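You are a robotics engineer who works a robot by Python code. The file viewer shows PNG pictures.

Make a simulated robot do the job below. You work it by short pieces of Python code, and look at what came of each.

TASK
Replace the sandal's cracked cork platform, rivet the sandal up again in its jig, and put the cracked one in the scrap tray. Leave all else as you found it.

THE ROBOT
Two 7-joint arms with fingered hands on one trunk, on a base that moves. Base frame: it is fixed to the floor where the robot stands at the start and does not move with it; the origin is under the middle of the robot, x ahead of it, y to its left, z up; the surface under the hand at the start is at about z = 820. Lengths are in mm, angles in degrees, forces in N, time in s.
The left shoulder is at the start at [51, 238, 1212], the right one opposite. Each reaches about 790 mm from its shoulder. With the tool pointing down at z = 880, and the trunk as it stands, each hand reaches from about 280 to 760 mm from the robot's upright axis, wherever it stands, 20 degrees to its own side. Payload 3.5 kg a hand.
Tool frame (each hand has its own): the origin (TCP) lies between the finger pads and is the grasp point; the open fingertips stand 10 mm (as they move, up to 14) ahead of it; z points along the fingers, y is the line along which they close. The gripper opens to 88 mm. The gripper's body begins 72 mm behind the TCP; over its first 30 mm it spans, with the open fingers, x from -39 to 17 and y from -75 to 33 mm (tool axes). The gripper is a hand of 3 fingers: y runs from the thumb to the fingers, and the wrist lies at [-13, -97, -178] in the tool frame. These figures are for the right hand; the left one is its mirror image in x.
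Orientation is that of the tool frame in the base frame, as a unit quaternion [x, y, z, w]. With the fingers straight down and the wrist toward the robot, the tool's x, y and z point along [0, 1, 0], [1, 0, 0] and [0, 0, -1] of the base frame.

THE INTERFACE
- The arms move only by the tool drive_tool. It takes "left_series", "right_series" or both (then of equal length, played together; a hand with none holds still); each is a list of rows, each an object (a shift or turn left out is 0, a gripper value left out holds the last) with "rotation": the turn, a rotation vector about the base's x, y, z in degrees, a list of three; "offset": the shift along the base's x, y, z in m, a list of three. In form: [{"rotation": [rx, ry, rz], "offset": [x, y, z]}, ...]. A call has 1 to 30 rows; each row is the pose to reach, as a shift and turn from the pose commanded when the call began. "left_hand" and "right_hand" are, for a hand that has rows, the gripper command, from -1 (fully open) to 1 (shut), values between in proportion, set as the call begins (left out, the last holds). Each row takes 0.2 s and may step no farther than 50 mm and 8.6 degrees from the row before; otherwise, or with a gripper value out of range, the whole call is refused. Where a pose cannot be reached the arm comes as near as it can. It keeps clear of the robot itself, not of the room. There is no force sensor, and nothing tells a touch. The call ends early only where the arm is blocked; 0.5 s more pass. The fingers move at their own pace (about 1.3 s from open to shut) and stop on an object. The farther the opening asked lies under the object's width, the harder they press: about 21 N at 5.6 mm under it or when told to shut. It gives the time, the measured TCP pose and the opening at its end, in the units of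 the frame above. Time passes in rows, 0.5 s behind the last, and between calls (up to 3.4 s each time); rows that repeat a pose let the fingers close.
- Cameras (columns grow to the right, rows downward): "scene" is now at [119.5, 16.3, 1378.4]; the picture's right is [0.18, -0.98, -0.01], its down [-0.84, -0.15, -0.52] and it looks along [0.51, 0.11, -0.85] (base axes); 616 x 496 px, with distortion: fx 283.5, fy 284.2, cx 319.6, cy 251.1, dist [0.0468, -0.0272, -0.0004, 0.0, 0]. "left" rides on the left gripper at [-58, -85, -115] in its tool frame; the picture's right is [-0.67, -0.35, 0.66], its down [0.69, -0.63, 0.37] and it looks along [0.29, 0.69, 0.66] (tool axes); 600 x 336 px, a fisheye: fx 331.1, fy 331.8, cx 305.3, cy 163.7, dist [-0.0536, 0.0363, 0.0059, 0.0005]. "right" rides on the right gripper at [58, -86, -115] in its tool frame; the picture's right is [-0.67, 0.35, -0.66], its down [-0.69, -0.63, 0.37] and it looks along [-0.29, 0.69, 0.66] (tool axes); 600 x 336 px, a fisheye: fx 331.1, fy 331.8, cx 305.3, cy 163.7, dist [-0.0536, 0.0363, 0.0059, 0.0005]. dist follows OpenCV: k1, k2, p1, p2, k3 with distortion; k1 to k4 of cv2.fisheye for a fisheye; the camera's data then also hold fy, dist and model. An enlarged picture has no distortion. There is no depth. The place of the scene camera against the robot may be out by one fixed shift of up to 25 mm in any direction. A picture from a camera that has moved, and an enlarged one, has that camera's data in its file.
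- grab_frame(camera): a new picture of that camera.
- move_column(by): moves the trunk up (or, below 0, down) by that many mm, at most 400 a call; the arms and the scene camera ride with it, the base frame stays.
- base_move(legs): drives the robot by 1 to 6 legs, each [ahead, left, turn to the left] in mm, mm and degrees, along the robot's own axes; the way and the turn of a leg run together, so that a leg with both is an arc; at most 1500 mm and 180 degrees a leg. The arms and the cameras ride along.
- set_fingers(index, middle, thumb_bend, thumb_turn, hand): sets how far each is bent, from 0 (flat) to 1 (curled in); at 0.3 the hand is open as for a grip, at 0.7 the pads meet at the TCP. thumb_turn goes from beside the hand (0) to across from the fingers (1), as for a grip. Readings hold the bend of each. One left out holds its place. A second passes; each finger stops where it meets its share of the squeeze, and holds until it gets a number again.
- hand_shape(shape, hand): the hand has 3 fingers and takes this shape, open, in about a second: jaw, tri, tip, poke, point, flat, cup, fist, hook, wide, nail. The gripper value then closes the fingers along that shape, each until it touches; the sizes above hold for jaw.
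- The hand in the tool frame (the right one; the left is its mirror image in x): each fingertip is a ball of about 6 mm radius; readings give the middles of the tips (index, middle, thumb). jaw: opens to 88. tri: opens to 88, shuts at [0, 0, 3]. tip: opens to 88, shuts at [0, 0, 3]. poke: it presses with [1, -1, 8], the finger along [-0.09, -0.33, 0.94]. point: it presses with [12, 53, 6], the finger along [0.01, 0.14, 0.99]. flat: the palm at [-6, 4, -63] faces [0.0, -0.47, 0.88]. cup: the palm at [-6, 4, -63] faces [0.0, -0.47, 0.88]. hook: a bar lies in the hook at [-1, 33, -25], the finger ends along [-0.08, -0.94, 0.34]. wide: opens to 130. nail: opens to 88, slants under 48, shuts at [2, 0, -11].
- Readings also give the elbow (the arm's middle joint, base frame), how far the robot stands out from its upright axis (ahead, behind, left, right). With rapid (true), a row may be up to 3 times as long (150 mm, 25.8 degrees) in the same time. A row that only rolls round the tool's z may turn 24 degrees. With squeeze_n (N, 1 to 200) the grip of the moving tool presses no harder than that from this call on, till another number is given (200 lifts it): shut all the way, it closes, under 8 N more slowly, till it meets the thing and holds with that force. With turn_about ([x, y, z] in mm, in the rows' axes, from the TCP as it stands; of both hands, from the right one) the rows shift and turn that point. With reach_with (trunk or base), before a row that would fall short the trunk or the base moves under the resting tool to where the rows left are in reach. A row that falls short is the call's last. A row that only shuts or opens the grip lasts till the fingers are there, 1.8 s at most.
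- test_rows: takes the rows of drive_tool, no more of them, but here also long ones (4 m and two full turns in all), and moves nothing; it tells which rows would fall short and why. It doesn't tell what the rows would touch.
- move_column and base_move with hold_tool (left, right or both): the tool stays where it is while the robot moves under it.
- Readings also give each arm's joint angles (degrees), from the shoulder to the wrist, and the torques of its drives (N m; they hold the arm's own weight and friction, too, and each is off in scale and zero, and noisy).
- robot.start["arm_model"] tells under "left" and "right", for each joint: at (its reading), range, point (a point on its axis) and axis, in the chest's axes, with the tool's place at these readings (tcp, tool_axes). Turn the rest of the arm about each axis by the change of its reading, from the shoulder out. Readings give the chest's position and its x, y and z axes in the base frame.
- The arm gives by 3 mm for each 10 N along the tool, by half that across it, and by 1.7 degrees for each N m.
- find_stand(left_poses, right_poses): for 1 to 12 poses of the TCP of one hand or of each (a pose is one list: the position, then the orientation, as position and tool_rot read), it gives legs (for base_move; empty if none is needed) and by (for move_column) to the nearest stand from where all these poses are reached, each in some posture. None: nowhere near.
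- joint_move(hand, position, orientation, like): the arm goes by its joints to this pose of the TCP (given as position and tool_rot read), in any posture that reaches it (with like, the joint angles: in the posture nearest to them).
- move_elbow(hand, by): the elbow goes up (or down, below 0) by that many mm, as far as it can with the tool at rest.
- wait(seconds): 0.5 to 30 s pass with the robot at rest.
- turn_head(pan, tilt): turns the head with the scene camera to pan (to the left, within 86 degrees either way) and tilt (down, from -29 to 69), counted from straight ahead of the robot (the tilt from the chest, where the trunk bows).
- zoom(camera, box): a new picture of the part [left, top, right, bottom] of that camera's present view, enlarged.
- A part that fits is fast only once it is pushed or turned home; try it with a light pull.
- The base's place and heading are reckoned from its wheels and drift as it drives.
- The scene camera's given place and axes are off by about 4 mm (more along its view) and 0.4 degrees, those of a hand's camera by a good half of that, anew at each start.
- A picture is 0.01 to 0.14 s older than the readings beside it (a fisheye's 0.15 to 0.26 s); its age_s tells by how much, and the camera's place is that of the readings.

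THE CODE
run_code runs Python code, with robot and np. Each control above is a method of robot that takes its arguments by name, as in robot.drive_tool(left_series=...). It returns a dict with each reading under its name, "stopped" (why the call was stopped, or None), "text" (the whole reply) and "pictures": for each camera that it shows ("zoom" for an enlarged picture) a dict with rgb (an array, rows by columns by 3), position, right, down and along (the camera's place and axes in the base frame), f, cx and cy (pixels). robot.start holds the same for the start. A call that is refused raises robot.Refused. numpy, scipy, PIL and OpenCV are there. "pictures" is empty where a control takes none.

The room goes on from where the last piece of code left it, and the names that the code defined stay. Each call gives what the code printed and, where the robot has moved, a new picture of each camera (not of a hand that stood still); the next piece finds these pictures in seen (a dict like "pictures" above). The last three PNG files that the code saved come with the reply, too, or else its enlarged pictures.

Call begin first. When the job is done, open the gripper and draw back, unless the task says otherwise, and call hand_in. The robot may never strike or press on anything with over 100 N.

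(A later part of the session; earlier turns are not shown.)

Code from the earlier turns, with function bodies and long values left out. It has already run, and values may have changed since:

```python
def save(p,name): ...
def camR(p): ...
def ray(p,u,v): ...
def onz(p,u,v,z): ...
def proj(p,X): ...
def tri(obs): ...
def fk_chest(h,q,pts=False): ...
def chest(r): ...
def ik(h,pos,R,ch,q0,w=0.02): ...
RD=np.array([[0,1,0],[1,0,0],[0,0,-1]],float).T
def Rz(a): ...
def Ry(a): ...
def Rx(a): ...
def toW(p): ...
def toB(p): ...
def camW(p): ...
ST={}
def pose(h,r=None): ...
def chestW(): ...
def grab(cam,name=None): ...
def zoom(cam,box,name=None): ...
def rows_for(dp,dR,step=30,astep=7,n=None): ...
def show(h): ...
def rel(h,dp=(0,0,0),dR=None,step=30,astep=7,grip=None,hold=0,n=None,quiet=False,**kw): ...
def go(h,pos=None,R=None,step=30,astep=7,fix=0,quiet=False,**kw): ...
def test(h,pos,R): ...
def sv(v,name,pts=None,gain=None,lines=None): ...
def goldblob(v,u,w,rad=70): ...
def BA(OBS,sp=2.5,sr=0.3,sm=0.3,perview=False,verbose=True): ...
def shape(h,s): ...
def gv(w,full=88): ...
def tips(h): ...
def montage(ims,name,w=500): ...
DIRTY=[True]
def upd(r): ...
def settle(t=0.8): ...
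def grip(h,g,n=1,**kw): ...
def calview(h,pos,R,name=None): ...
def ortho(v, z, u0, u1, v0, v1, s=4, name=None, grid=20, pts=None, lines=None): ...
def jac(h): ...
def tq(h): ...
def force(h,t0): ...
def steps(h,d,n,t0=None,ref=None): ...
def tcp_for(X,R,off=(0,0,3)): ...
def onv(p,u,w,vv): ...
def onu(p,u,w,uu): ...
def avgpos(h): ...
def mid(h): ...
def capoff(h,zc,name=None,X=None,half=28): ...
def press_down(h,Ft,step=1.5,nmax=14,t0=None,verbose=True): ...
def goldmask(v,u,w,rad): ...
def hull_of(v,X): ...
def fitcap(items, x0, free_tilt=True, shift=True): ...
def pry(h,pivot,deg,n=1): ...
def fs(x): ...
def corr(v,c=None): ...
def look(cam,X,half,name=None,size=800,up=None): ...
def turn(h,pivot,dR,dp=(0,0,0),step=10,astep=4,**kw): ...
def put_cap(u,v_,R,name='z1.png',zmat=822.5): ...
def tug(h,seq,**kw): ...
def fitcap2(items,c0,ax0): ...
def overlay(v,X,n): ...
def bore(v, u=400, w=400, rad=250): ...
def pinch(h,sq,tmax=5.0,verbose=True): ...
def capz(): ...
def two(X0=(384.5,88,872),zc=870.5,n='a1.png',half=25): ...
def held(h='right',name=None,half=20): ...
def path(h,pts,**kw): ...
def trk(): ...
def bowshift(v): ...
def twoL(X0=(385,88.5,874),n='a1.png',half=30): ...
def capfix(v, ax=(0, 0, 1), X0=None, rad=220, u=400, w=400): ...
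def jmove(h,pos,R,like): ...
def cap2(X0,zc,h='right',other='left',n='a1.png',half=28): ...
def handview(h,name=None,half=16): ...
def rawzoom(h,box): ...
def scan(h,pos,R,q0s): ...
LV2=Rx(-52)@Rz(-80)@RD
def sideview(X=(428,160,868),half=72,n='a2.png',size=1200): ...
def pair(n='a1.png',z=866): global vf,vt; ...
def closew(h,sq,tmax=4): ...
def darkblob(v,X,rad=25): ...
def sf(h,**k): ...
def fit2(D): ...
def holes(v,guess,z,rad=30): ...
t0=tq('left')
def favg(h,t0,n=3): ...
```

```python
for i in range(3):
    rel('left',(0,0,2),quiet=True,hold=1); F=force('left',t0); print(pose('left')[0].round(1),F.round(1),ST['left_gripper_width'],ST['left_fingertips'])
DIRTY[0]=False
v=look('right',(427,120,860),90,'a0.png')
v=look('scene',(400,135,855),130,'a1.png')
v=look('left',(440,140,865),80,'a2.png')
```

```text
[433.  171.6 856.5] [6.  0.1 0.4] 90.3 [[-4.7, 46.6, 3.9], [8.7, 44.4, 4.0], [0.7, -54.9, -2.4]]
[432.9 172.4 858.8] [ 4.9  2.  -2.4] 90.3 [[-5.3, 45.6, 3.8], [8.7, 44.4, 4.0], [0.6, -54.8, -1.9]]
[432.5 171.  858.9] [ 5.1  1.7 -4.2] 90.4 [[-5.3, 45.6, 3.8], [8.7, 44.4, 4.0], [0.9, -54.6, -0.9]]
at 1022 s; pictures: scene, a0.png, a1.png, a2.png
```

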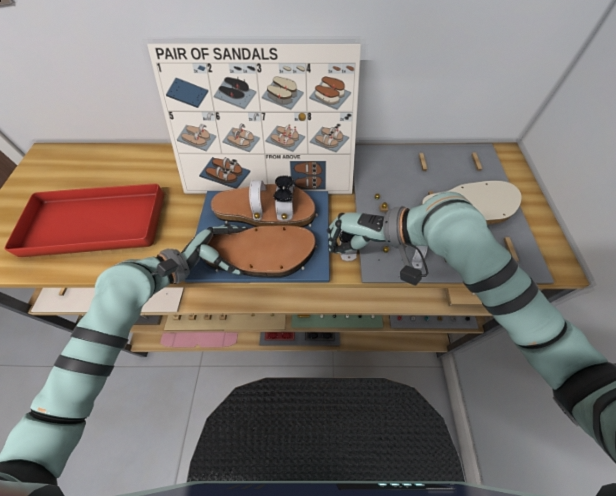

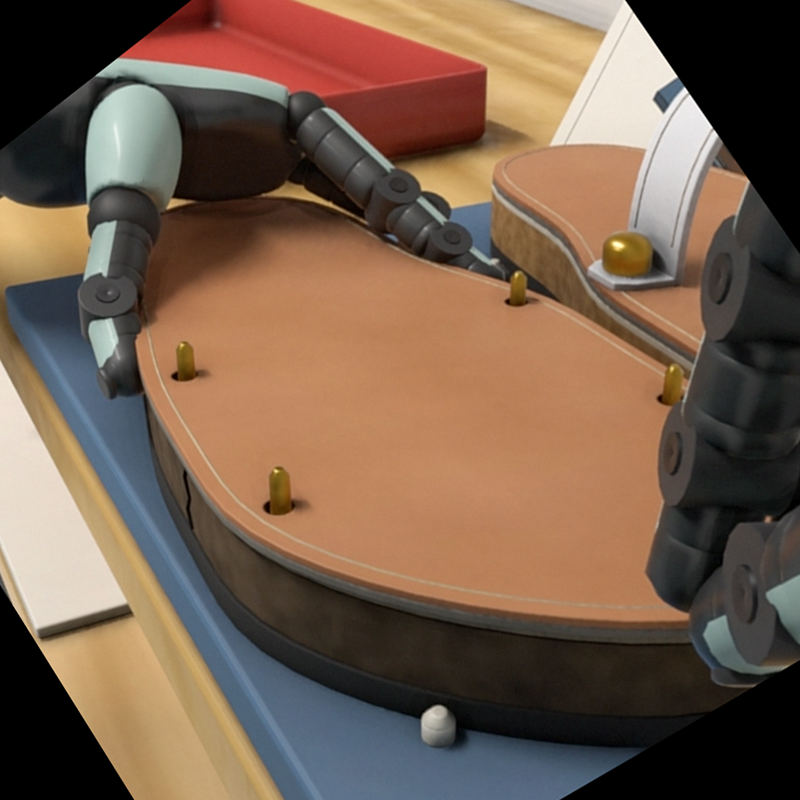

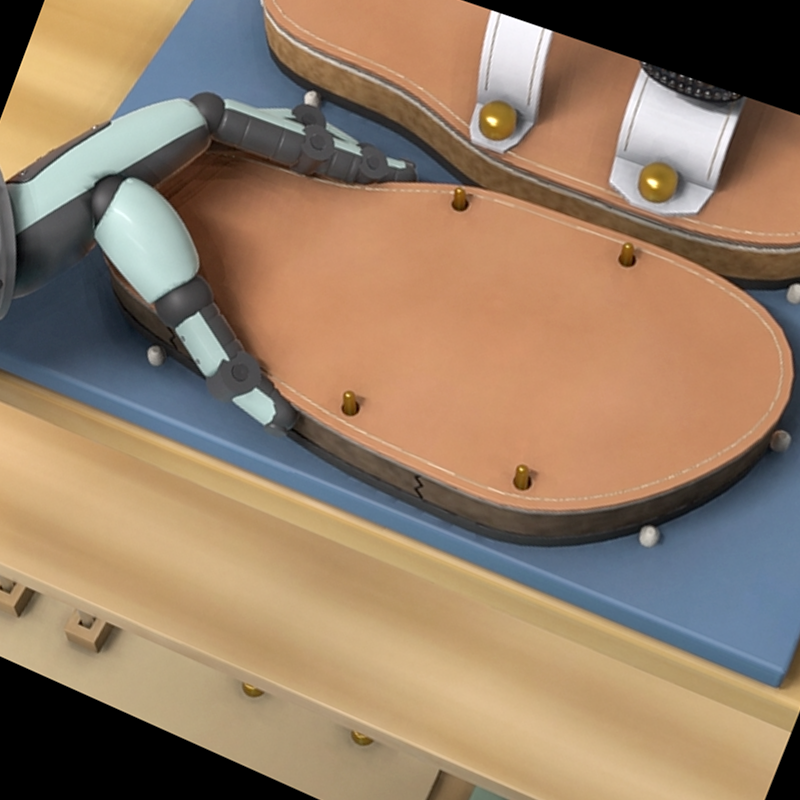

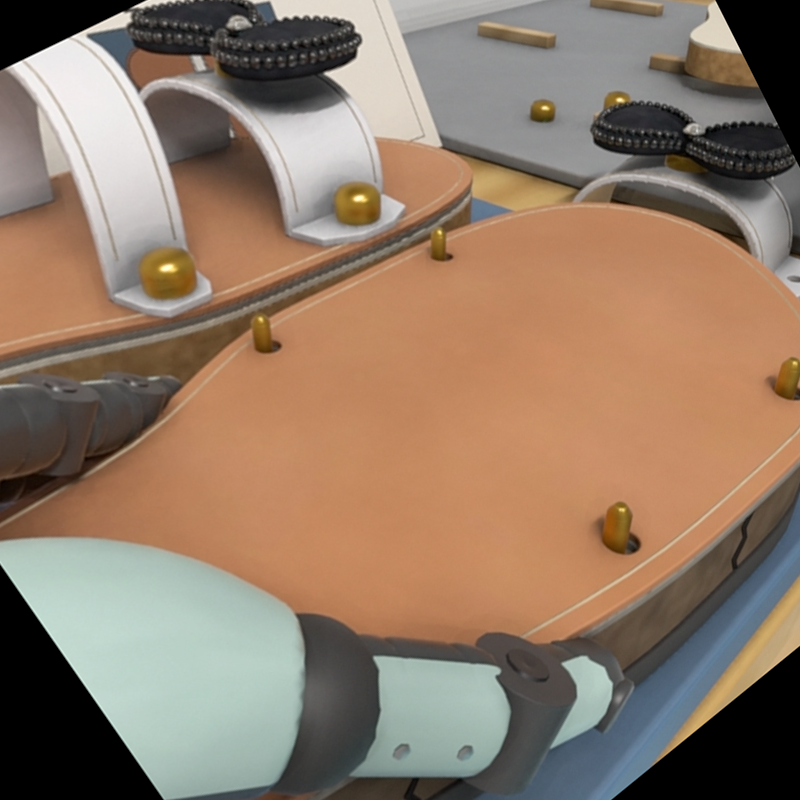

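```python
for i in range(4):
    rel('left',(1.5,0.5,0),quiet=True,hold=1); F=favg('left',t0,1); print(pose('left')[0].round(1),F.round(1),ST['left_gripper_width'],ST['left_fingertips'])
    if F[0]<0.5: break
DIRTY[0]=False
v=look('right',(427,120,860),90,'a0.png')
v=look('scene',(400,135,855),130,'a1.png')
v=look('left',(440,140,865),80,'a2.png')
```

```text
[433.8 172.  858.6] [-0.6  2.4 -2.2] 89.4 [[-5.3, 45.6, 3.8], [9.7, 44.3, 4.7], [-1.2, -54.3, -1.0]]
at 1022 s; pictures: scene, a0.png, a1.png, a2.png
```

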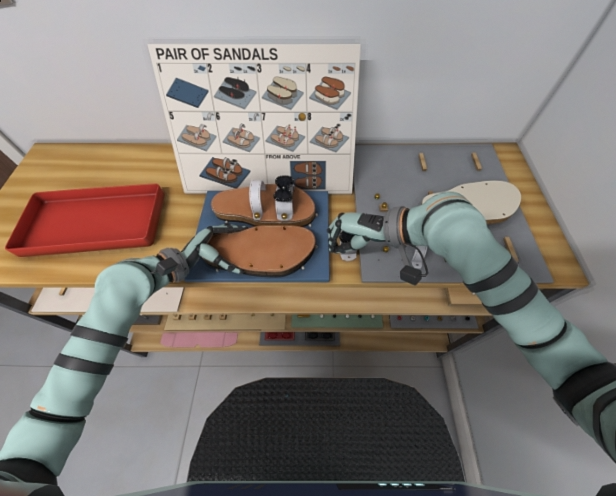

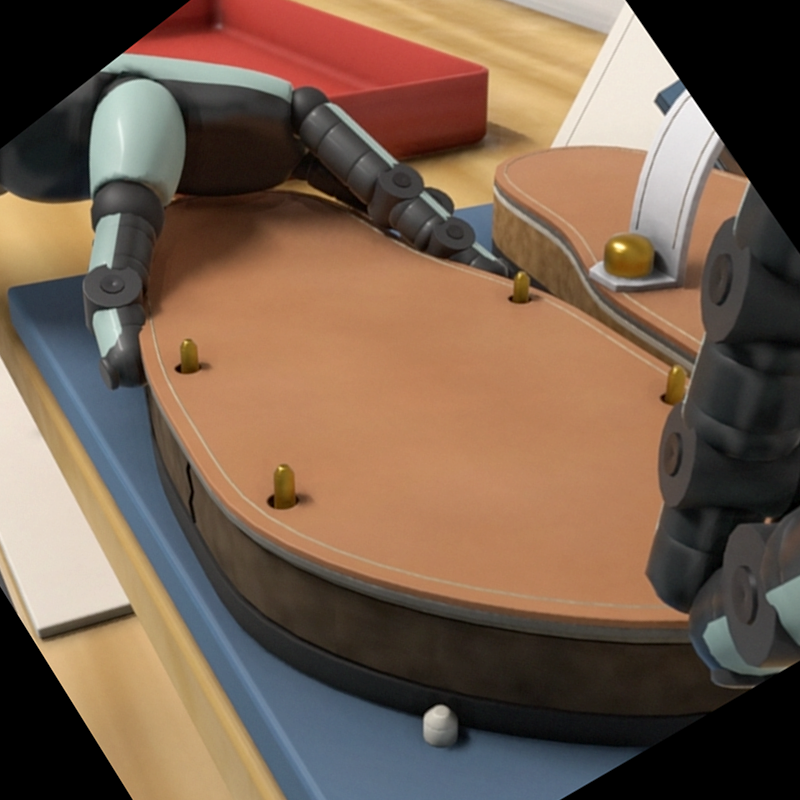

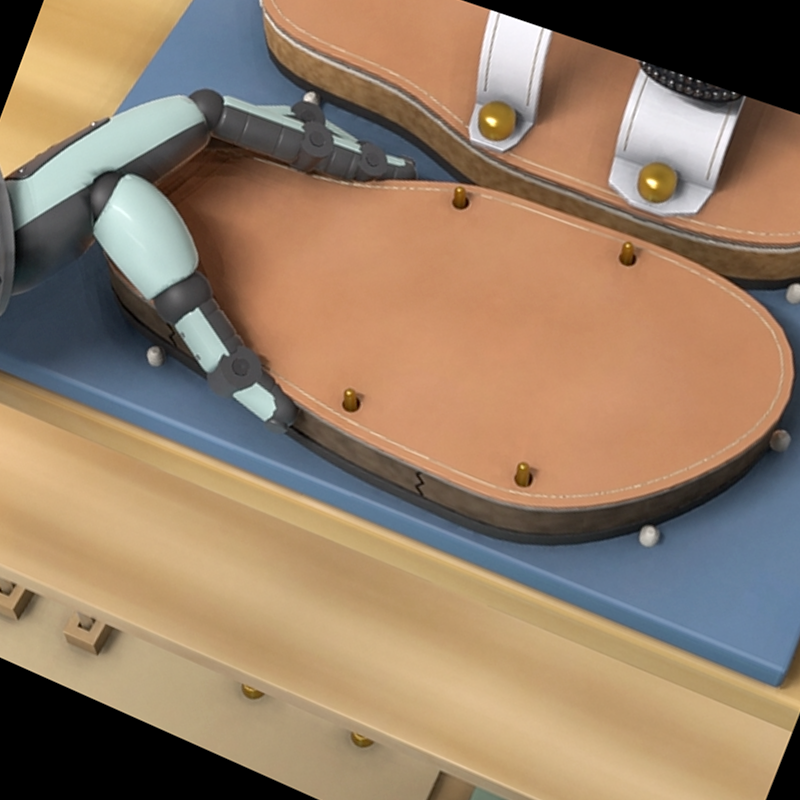

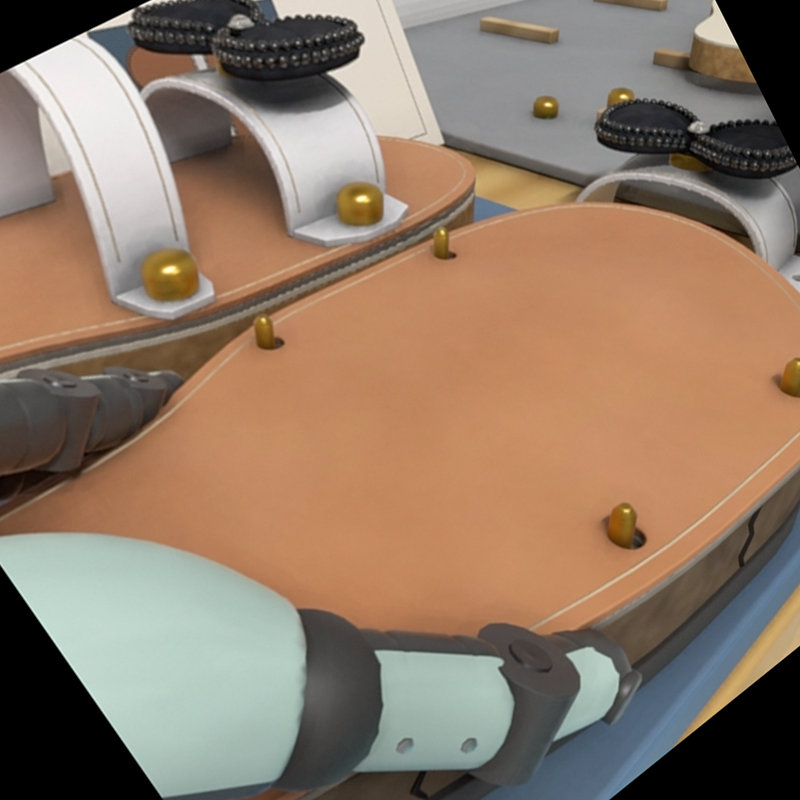

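```python
def liftnull(h,t0,n,dz=2,g=6):
    F=favg(h,t0,1)
    for i in range(n):
        d=np.r_[np.clip(F[:2]/g,-0.8,0.8),dz]
        rel(h,d,quiet=True,hold=1); F=force(h,t0); print(pose(h)[0].round(1),F.round(1),ST[h+'_gripper_width'],ST[h+'_fingertips'])
        if F[2]<-6: break
    DIRTY[0]=False
liftnull('left',t0,3)
v=look('right',(427,120,860),90,'a0.png')
v=look('scene',(400,135,855),130,'a1.png')
v=look('left',(440,140,865),80,'a2.png')
```

```text
[433.8 172.3 862.9] [-0.4  1.3 -2.7] 89.4 [[-5.3, 45.6, 3.8], [9.7, 44.3, 4.7], [-1.2, -54.3, -1.0]]
[433.1 172.2 863.2] [ 0.1  1.4 -2.4] 88.3 [[-5.3, 45.6, 3.8], [10.0, 42.6, 4.2], [-0.3, -55.4, -1.0]]
[433.1 170.9 865.5] [-0.1  0.6 -3.3] 87.8 [[-5.3, 45.6, 3.8], [10.0, 42.6, 4.2], [-0.3, -55.4, -1.0]]
at 1024 s; pictures: scene, left, a0.png, a1.png, a2.png
```

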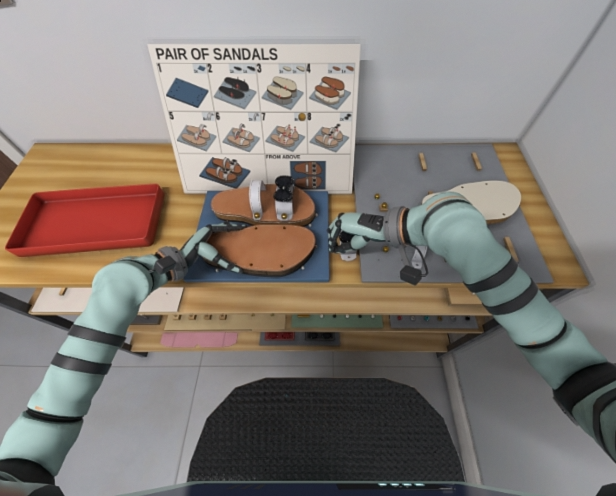

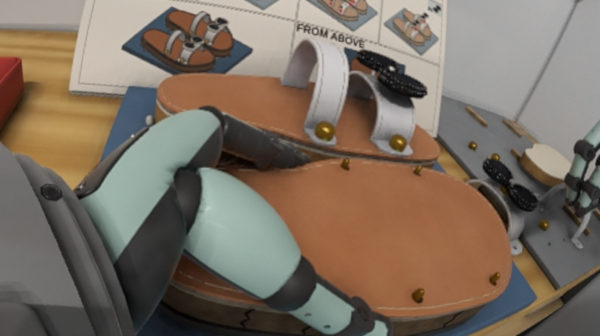

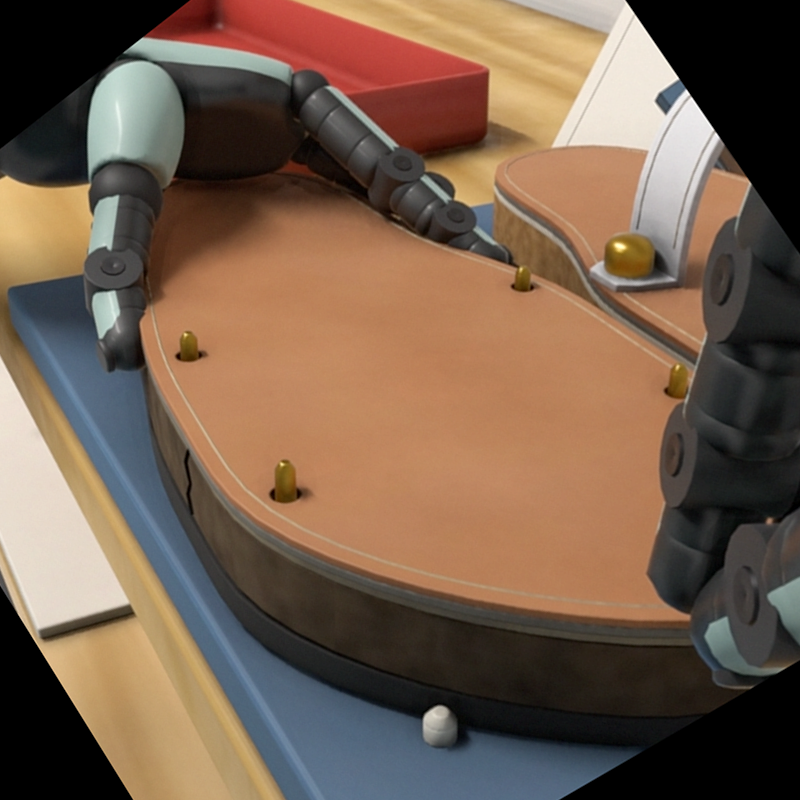

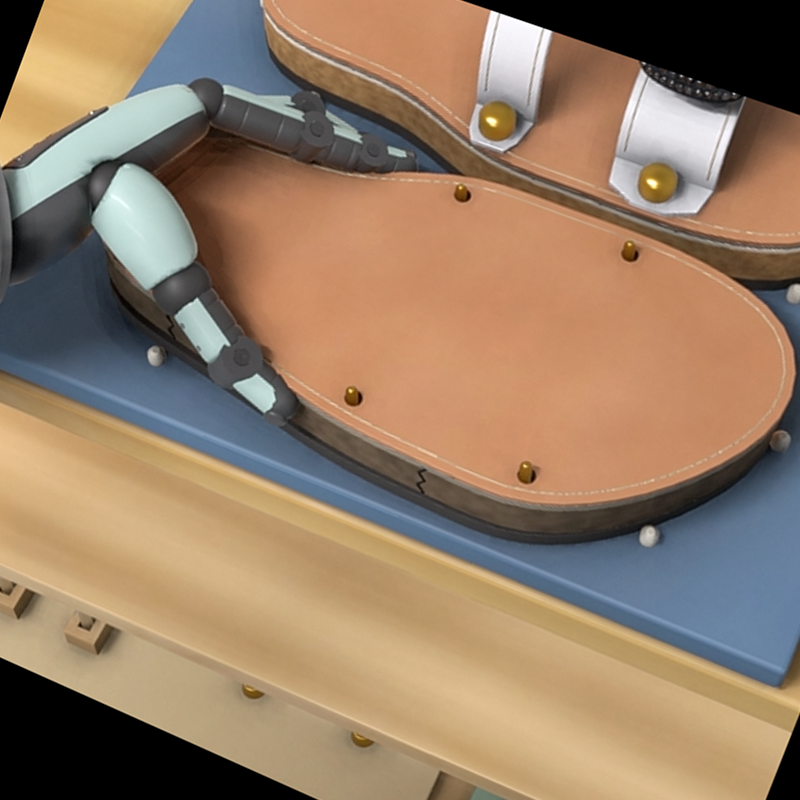

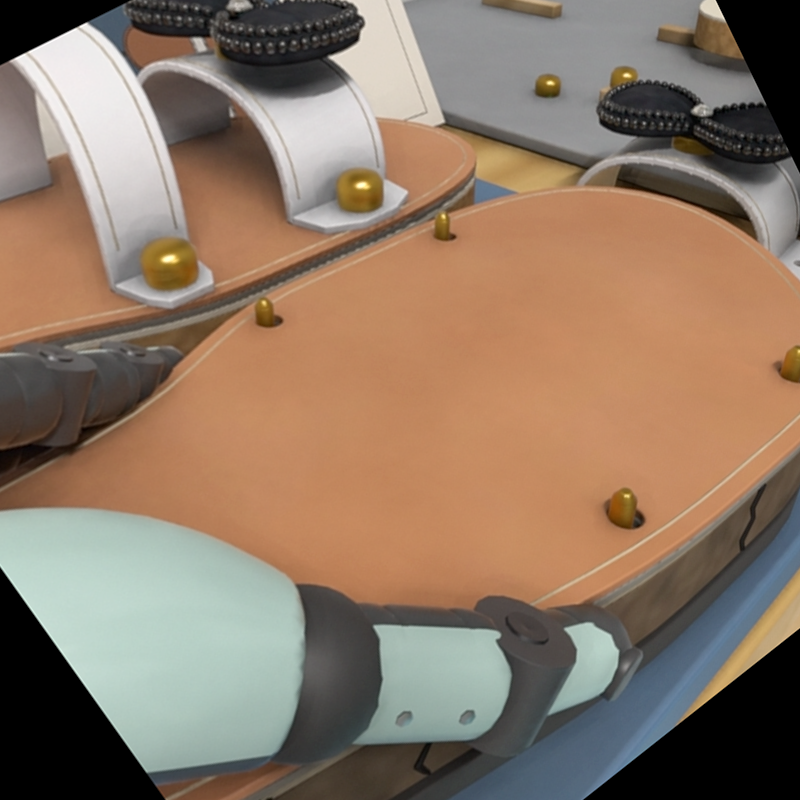

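```python
for i in range(2):
    m=tips('left').mean(0)
    turn('left',(m[0],170,m[2]+1),Rx(-2)); F=force('left',t0); print(F.round(1),ST['left_gripper_width'],ST['left_fingertips'])
DIRTY[0]=False
v=look('right',(427,120,860),90,'a0.png')
v=look('scene',(400,135,855),130,'a1.png')
v=look('left',(440,140,865),80,'a2.png')
```

```text
left pos [432.1 171.8 865.4] rot [-65.7  -2.6   4.6] w 87.3 elbow [ 39. 377. 936.] q [-0.6, 27.3, -6.8, 104.0, 91.8, -47.0, 29.4] chestz 1207.1 stopped None
[ 0.9  0.8 -1.3] 87.3 [[-4.3, 42.8, 4.2], [10.0, 42.6, 4.2], [-1.0, -55.6, -0.3]]
left pos [432.2 172.4 865.4] rot [-67.7  -2.9   5.1] w 88.0 elbow [ 37. 376. 932.] q [-0.9, 26.7, -6.4, 103.0, 94.5, -46.6, 27.5] chestz 1207.1 stopped None
[ 0.5  3.1 -0.6] 88.0 [[-4.3, 41.3, 4.5], [9.9, 41.8, 3.8], [0.1, -54.4, -1.1]]
at 1025 s; pictures: scene, left, a0.png, a1.png, a2.png
```

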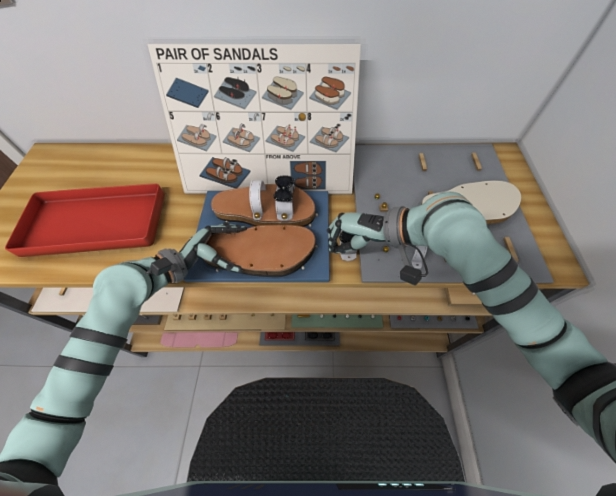

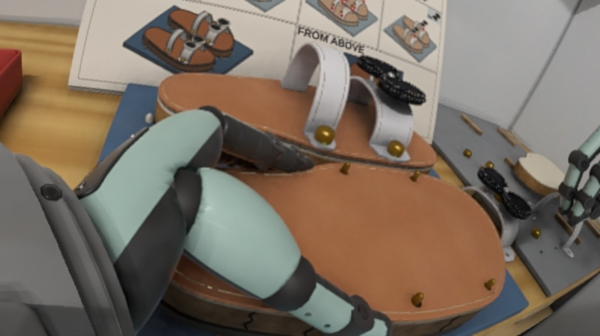

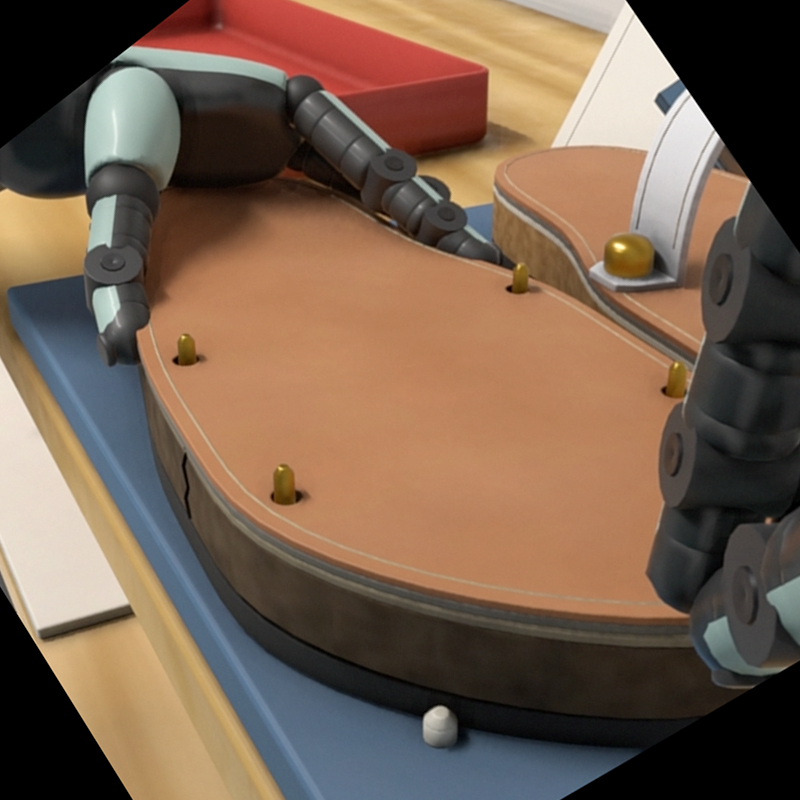

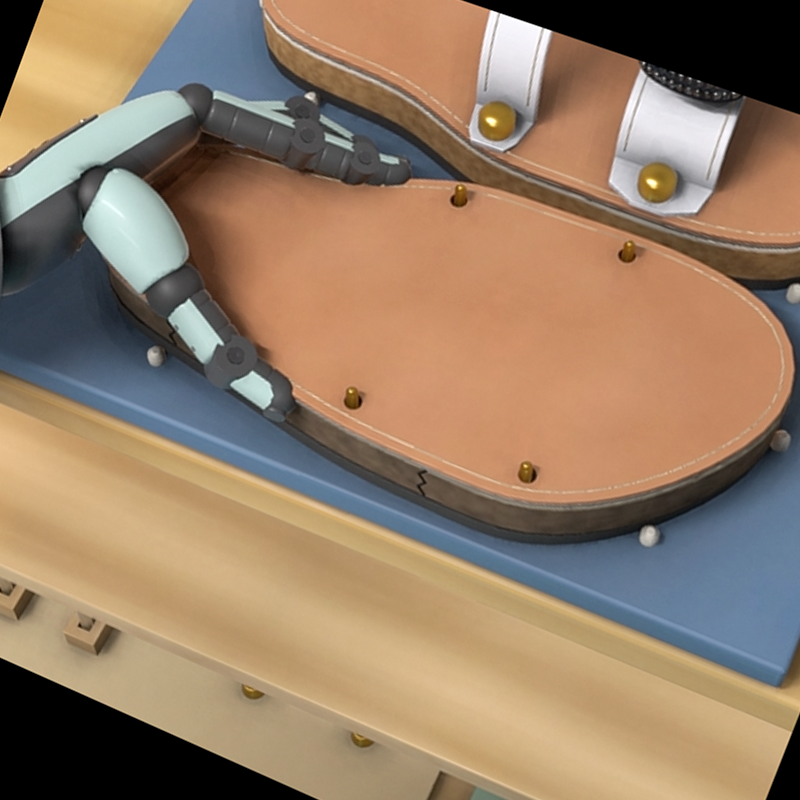

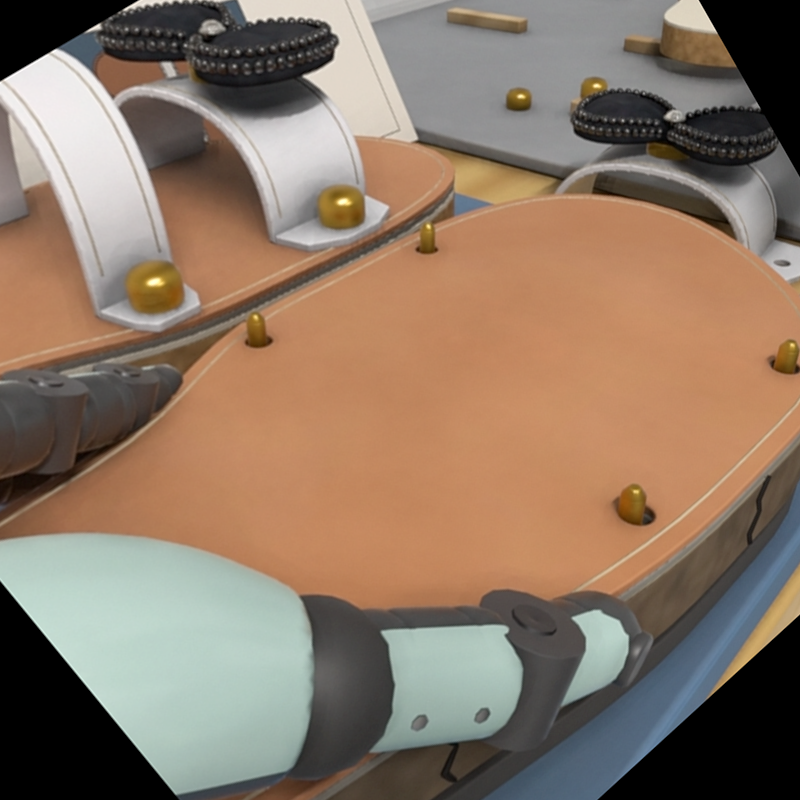

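```python
m=tips('left').mean(0)
turn('left',(m[0],170,m[2]+1),Rx(4),dp=(0,0,-4))
grip('left',gv(108,130),squeeze_n=20)
rel('left',(-3,5,25),step=8)
v=look('right',(427,120,860),90,'a0.png')
v=look('scene',(400,135,855),130,'a1.png')
```

```text
left pos [432.5 172.4 863.1] rot [-64.   -2.9   4.5] w 85.8 elbow [ 38. 380. 938.] q [-0.4, 27.7, -7.2, 104.3, 89.5, -46.7, 30.4] chestz 1207.4 stopped None
grip -0.662 w 108.3 [0.24, 0.24, 0.0, 1.0] [[-4.8, 58.5, -3.8], [8.9, 58.8, -2.0], [0.3, -60.6, -5.5]] [433.9 170.6 861.1]
left pos [431.  176.3 887.7] rot [-63.7  -3.1   4.8] w 108.3 elbow [ 35. 393. 942.] q [-0.8, 30.2, -6.5, 109.0, 87.3, -47.7, 36.9] chestz 1206.6 stopped None
at 1031 s; pictures: scene, left, a0.png, a1.png
```

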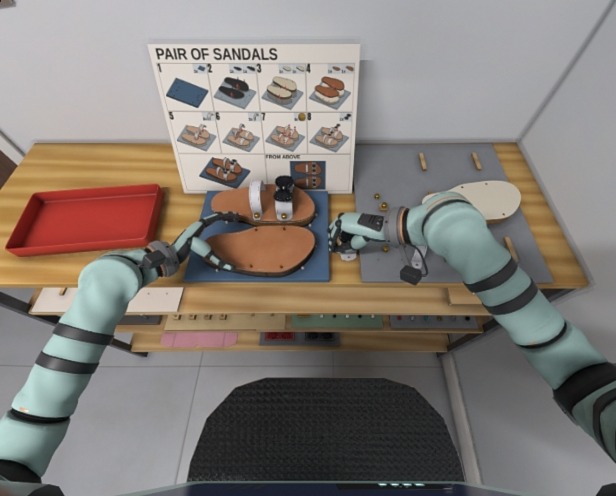

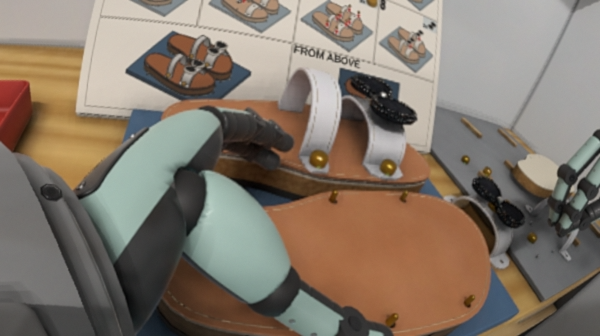

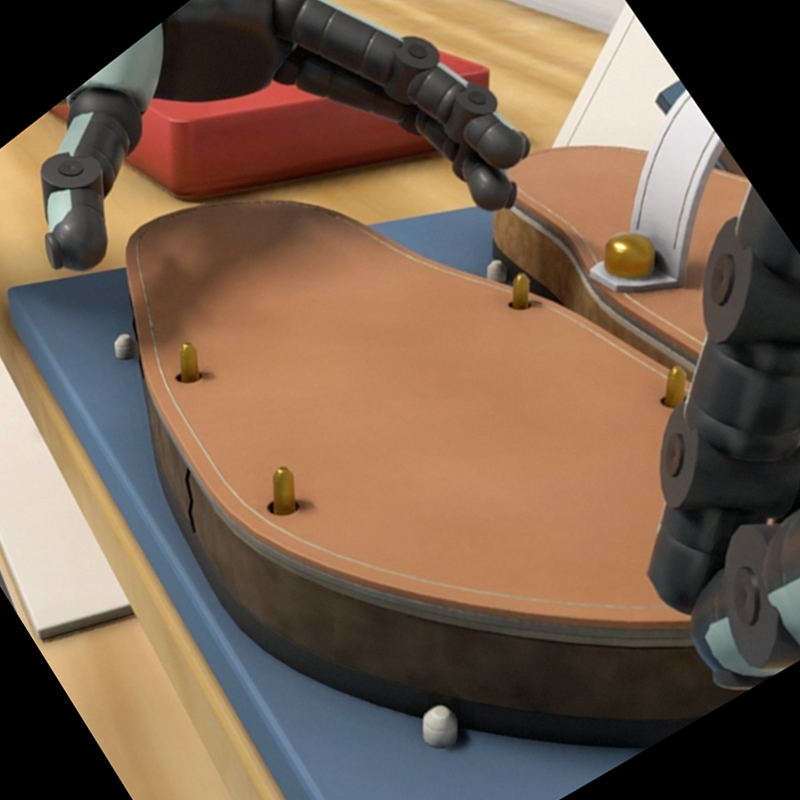

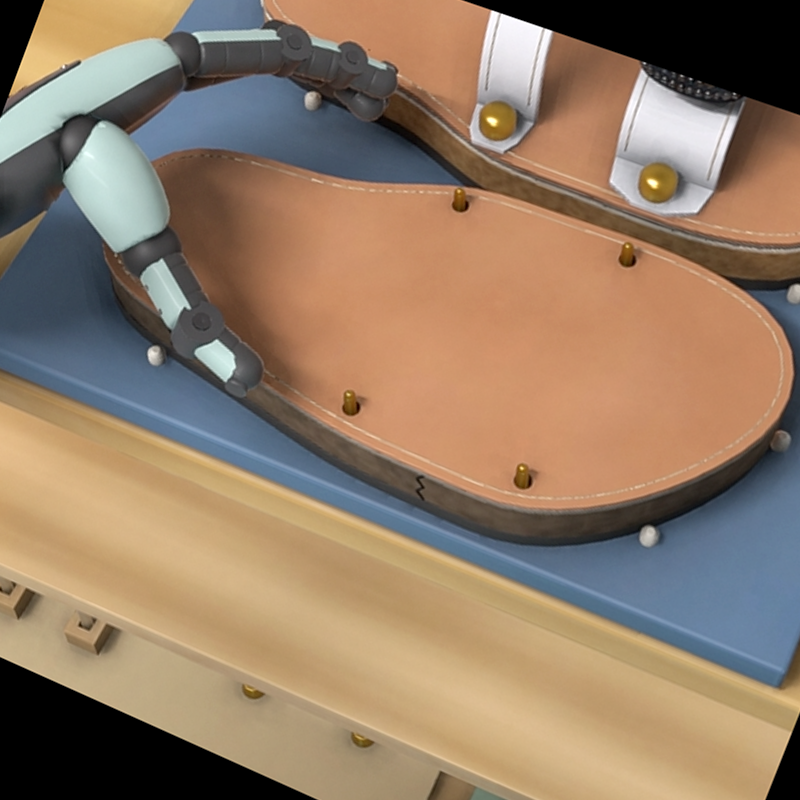

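```python
go('left',(440,240,925),Rx(-58)@RD)
grip('left',1,squeeze_n=5)
go('left',(450,260,935),Rx(-55)@Rz(-40)@RD)
go('left',(490,262,912),LV2)
go('right',(420,-40,950),Rz(60)@RD)
go('right',(500,-200,960),Rz(30)@RD)
go('right',(560,-335,930),Rz(10)@RD)
shape('right','wide')
go('right',(558,-345,880),Rz(10)@RD)
v=look('right',(570,-338,853),80,'a0.png')
v2=look('left',(565,-345,860),100,'a1.png')
```

```text
left pos [440.8 240.9 924.2] rot [-58.    0.2  -0.3] w 108.3 elbow [ 60. 445. 982.] q [3.1, 42.4, -1.3, 106.8, 102.3, -57.2, 35.6] chestz 1206.9 stopped None
grip 1 w 0.0 [0.71, 0.72, 0.7, 1.0] [[-4.8, 1.1, 3.0], [8.5, 1.1, 2.3], [1.0, -5.6, 3.0]] [440.9 240.7 924.1]
left pos [450.3 259.4 935.9] rot [-53.  -19.4 -36.8] w 0.0 elbow [ 96. 411. 963.] q [10.2, 34.3, 7.3, 89.0, 134.1, -80.0, -15.5] chestz 1206.9 stopped None
left pos [489.3 260.9 910.9] rot [-42.6 -36.2 -74. ] w 0.0 elbow [208. 384. 997.] q [32.4, 31.8, 4.5, 51.9, 155.9, -119.3, -46.9] chestz 1207.6 stopped None
right pos [422.3 -38.2 952. ] rot [-0.1 -0.1 59.8] w 0.0 elbow [ 243. -356. 1012.] q [41.6, 31.7, -35.7, 116.5, 81.0, -96.8, 33.5] chestz 1207.6 stopped None
right pos [ 498.4 -200.6  960.1] rot [ 0.3 -0.2 30. ] w 0.0 elbow [ 207. -426. 1034.] q [34.3, 45.4, -20.6, 111.4, 78.2, -93.2, 40.4] chestz 1207.6 stopped None
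right pos [ 559.5 -334.6  931. ] rot [-0.4  0.2 10.2] w 0.0 elbow [ 197. -441. 1044.] q [32.4, 48.2, -13.3, 92.6, 71.1, -84.3, 35.3] chestz 1207.5 stopped None
wide 122.2 [0.16, 0.17, 0.0, 1.0] [[5.4, 66.8, -8.6], [-9.3, 69.0, -9.6], [-0.8, -65.7, -8.4]]
right pos [ 557.7 -342.2  878.5] rot [-0.   0.2 10.2] w 129.6 elbow [ 186. -435. 1021.] q [28.9, 45.5, -14.1, 87.6, 66.5, -75.6, 28.4] chestz 1207.5 stopped None
at 1054 s; pictures: scene, right, left, a0.png, a1.png
```

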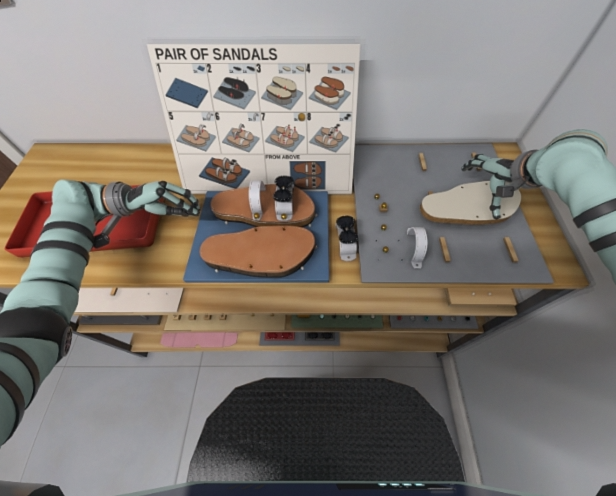

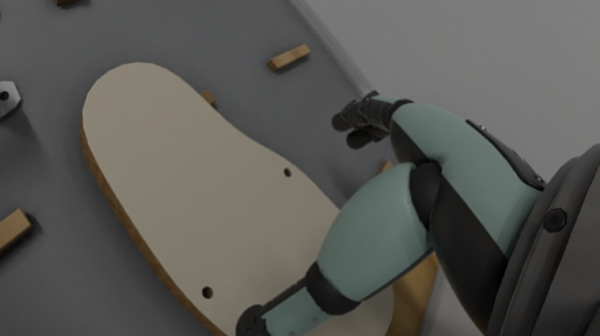

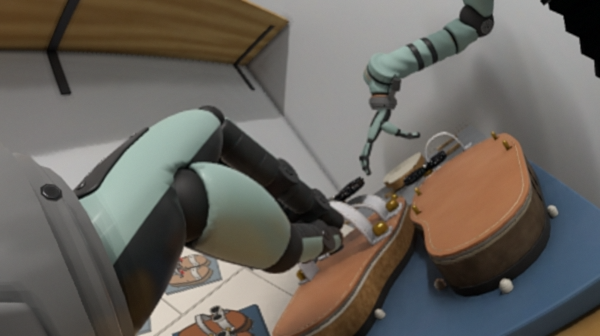

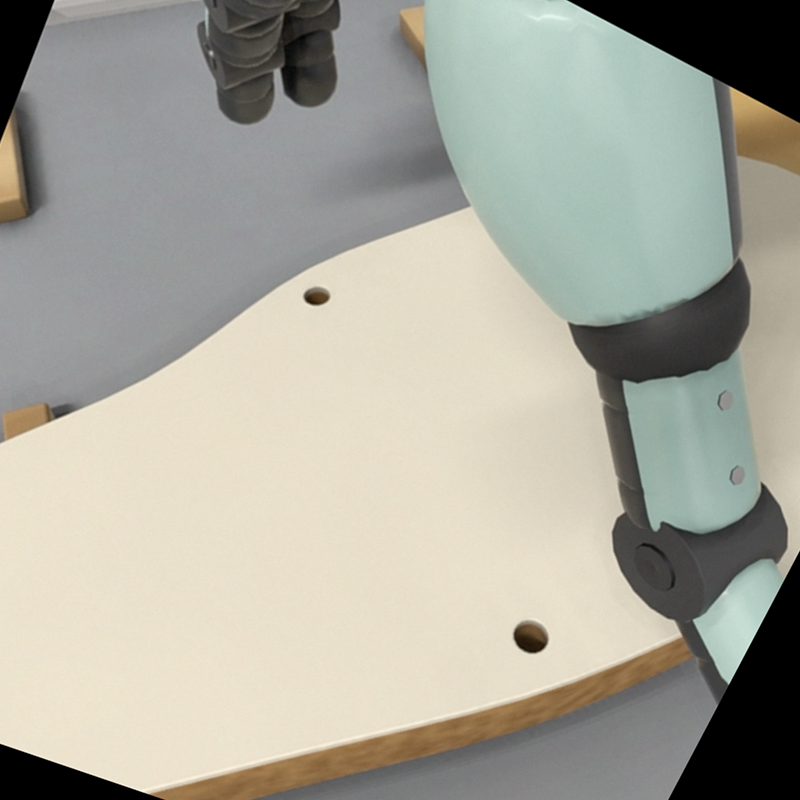

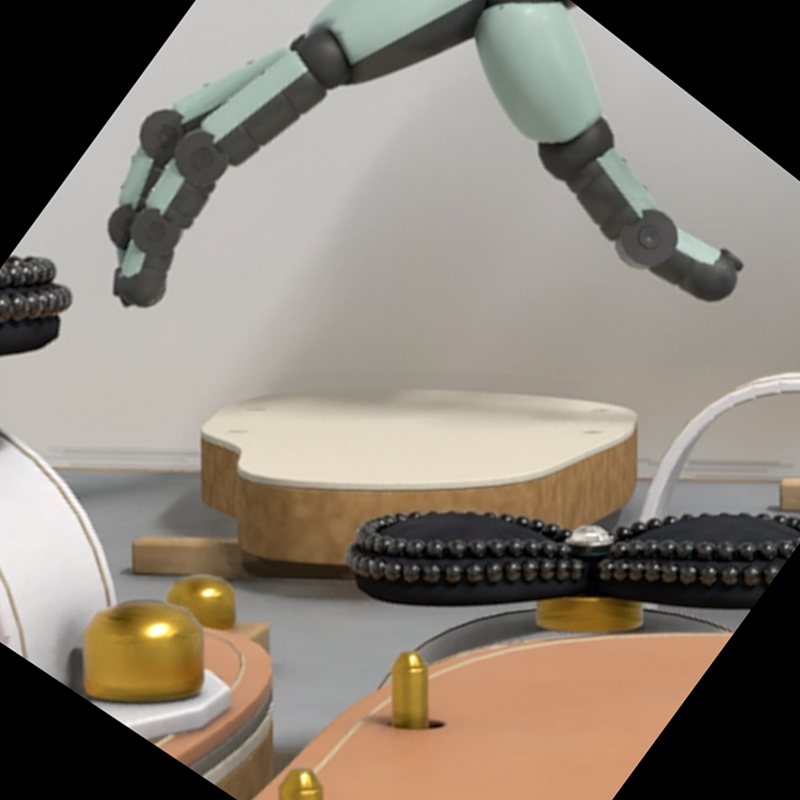

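```python
D=holes(v,{'RN':onz(v,531,637,852.8),'RF':onz(v,316,296,852.8)},852.8,26)
yaw,R2,t2=fit2(D)
SG=np.array([424.5,134.0])
P=np.r_[R2@SG+t2,852.8-12]; RG=Rz(yaw)@Ry(2)@RD
go('right',P+[0,0,22],RG,step=8,fix=1)
go('right',P,RG,step=6,fix=2)
print(((tips('right')[:,:2]-t2)@R2).round(1), tips('right')[:,2].round(1))
rel('right',grip=1,squeeze_n=1.0,quiet=True); print(ST['right_fingertips'])
for i in range(5):
    upd(robot.wait(seconds=0.6)); print(ST['time'],ST['right_gripper_width'],ST['right_fingertips'])
DIRTY[0]=False
print(((tips('right')[:,:2]-t2)@R2).round(1), tips('right')[:,2].round(1), ST['right_bend'])
v1=look('left',(565,-345,860),100,'a0.png')
```

```text
RN [ 515.8 -342.1  852.8] [530. 637.]
RF [ 603.5 -330.2  852.8] [316. 296.]
yaw 7.74 res [[0.3, 0.0], [-0.3, -0.0]]
right pos [ 553.9 -351.4  864.2] rot [-0.1  1.9  7.5] w 129.6 elbow [ 183. -434. 1020.] q [28.3, 45.0, -14.4, 85.9, 64.8, -75.6, 30.2] chestz 1207.5 stopped None
right pos [ 555.2 -350.3  840.9] rot [0.  2.1 7.6] w 129.6 elbow [ 183. -425. 1015.] q [28.1, 43.2, -15.4, 82.7, 62.6, -72.1, 27.8] chestz 1207.5 stopped None
[[495.1 138.5]
 [495.7 125.1]
 [353.7 133.9]] [851.1 849.2 856.1]
[[5.0, 64.3, -6.2], [-9.0, 61.5, -3.5], [-0.2, -64.1, -7.5]]
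1063.9 116.5 [[4.3, 62.6, -6.2], [-9.0, 61.5, -3.5], [-0.2, -64.1, -7.5]]
1064.9 116.5 [[4.3, 62.6, -6.2], [-9.0, 61.5, -3.5], [-0.2, -64.1, -7.5]]
1065.9 116.5 [[4.3, 62.6, -6.2], [-9.0, 61.5, -3.5], [-0.2, -64.1, -7.5]]
1066.8 116.5 [[4.3, 62.6, -6.2], [-9.0, 61.5, -3.5], [-0.2, -64.1, -7.5]]
1067.7 116.5 [[4.3, 62.6, -6.2], [-9.0, 61.5, -3.5], [-0.2, -64.1, -7.5]]
[[487.3 138.3]
 [486.  125. ]
 [360.7 134.2]] [845.2 842.5 851. ] [0.21, 0.22, 0.0, 1.0]
at 1069 s; pictures: scene, right, a0.png
```

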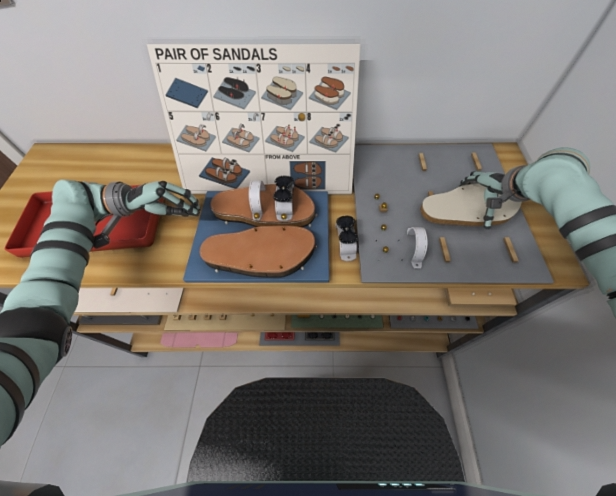

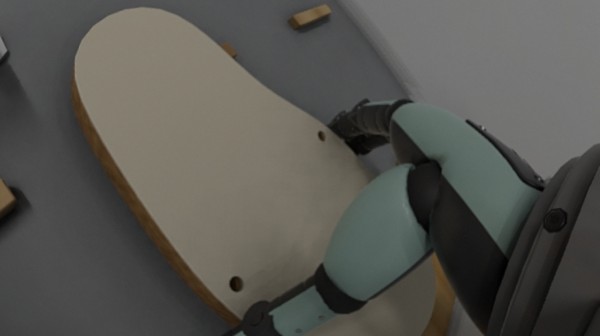

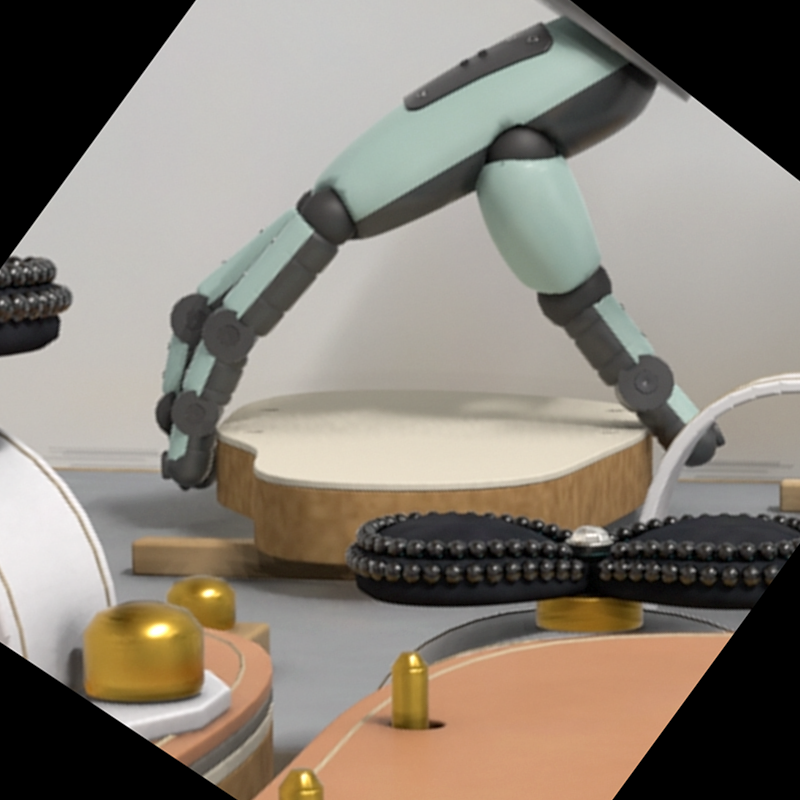

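```python
grip('right',-1,squeeze_n=10)
rel('right',(0,0,30),step=10)
sf('right',thumb_bend=0.08,thumb_turn=1.0)
v=look('right',(565,-338,853),80,'a0.png')
D=holes(v,{'RN':np.array([511.3,-342.5]),'RF':np.array([599,-330.6])},852.8,30)
sv(v,'a0.png',pts=[D[k] for k in D])
yaw,R2,t2=fit2(D)
SG=np.array([424.5,134.0])
P=np.r_[R2@SG+t2,852.8-10]; RG=Rz(yaw)@Ry(4)@RD
go('right',P+[0,0,22],RG,step=8,fix=1)
go('right',P,RG,step=6,fix=1)
print(((tips('right')[:,:2]-t2)@R2).round(1), tips('right')[:,2].round(1))
sf('right',thumb_bend=0.6,thumb_turn=1.0)
DIRTY[0]=False
print(((tips('right')[:,:2]-t2)@R2).round(1), tips('right')[:,2].round(1), ST['right_bend'])
v1=look('left',(565,-345,860),100,'a1.png')
```

```text
grip -1 w 129.5 [0.13, 0.15, 0.0, 1.0] [[5.3, 70.3, -11.8], [-8.7, 71.0, -10.7], [0.1, -71.5, -12.7]] [ 554.9 -350.2  841.2]
right pos [ 554.1 -349.9  871.4] rot [0.1 2.  7.6] w 129.5 elbow [ 184. -434. 1023.] q [29.0, 45.4, -14.6, 86.7, 65.6, -77.0, 31.5] chestz 1207.5 stopped None
{'thumb_bend': 0.08, 'thumb_turn': 1.0} 117.4 [0.13, 0.15, 0.18, 0.96] [[5.3, 70.3, -11.8], [-8.7, 71.0, -10.7], [3.4, -62.0, -3.2]] None
RN [ 511.7 -343.5  852.8] [536. 634.]
RF [ 599.1 -331.9  852.8] [323. 292.]
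yaw 7.54 res [[0.1, 0.0], [-0.1, -0.0]]
right pos [ 549.3 -353.4  865. ] rot [-0.3  3.8  7.5] w 119.6 elbow [ 185. -431. 1024.] q [29.0, 45.7, -15.0, 85.6, 66.8, -78.1, 31.1] chestz 1207.5 stopped None
right pos [ 549.6 -352.4  843.1] rot [-0.4  3.9  7.5] w 119.6 elbow [ 183. -428. 1017.] q [28.7, 44.0, -16.0, 82.8, 64.4, -74.7, 28.9] chestz 1207.5 stopped None
[[494.3 138.9]
 [494.9 124.9]
 [359.7 134.6]] [850.1 849.  852.5]
{'thumb_bend': 0.6, 'thumb_turn': 1.0} 106.7 [0.1, 0.13, 0.1, 1.0] [[4.5, 72.9, -14.6], [-9.2, 73.0, -11.7], [-2.1, -46.5, 1.9]] None
[[498.6 137.2]
 [498.6 123.5]
 [378.4 130.3]] [853.3 850.4 845.1] [0.1, 0.13, 0.1, 1.0]
at 1087 s; pictures: scene, right, a0.png, a1.png
```

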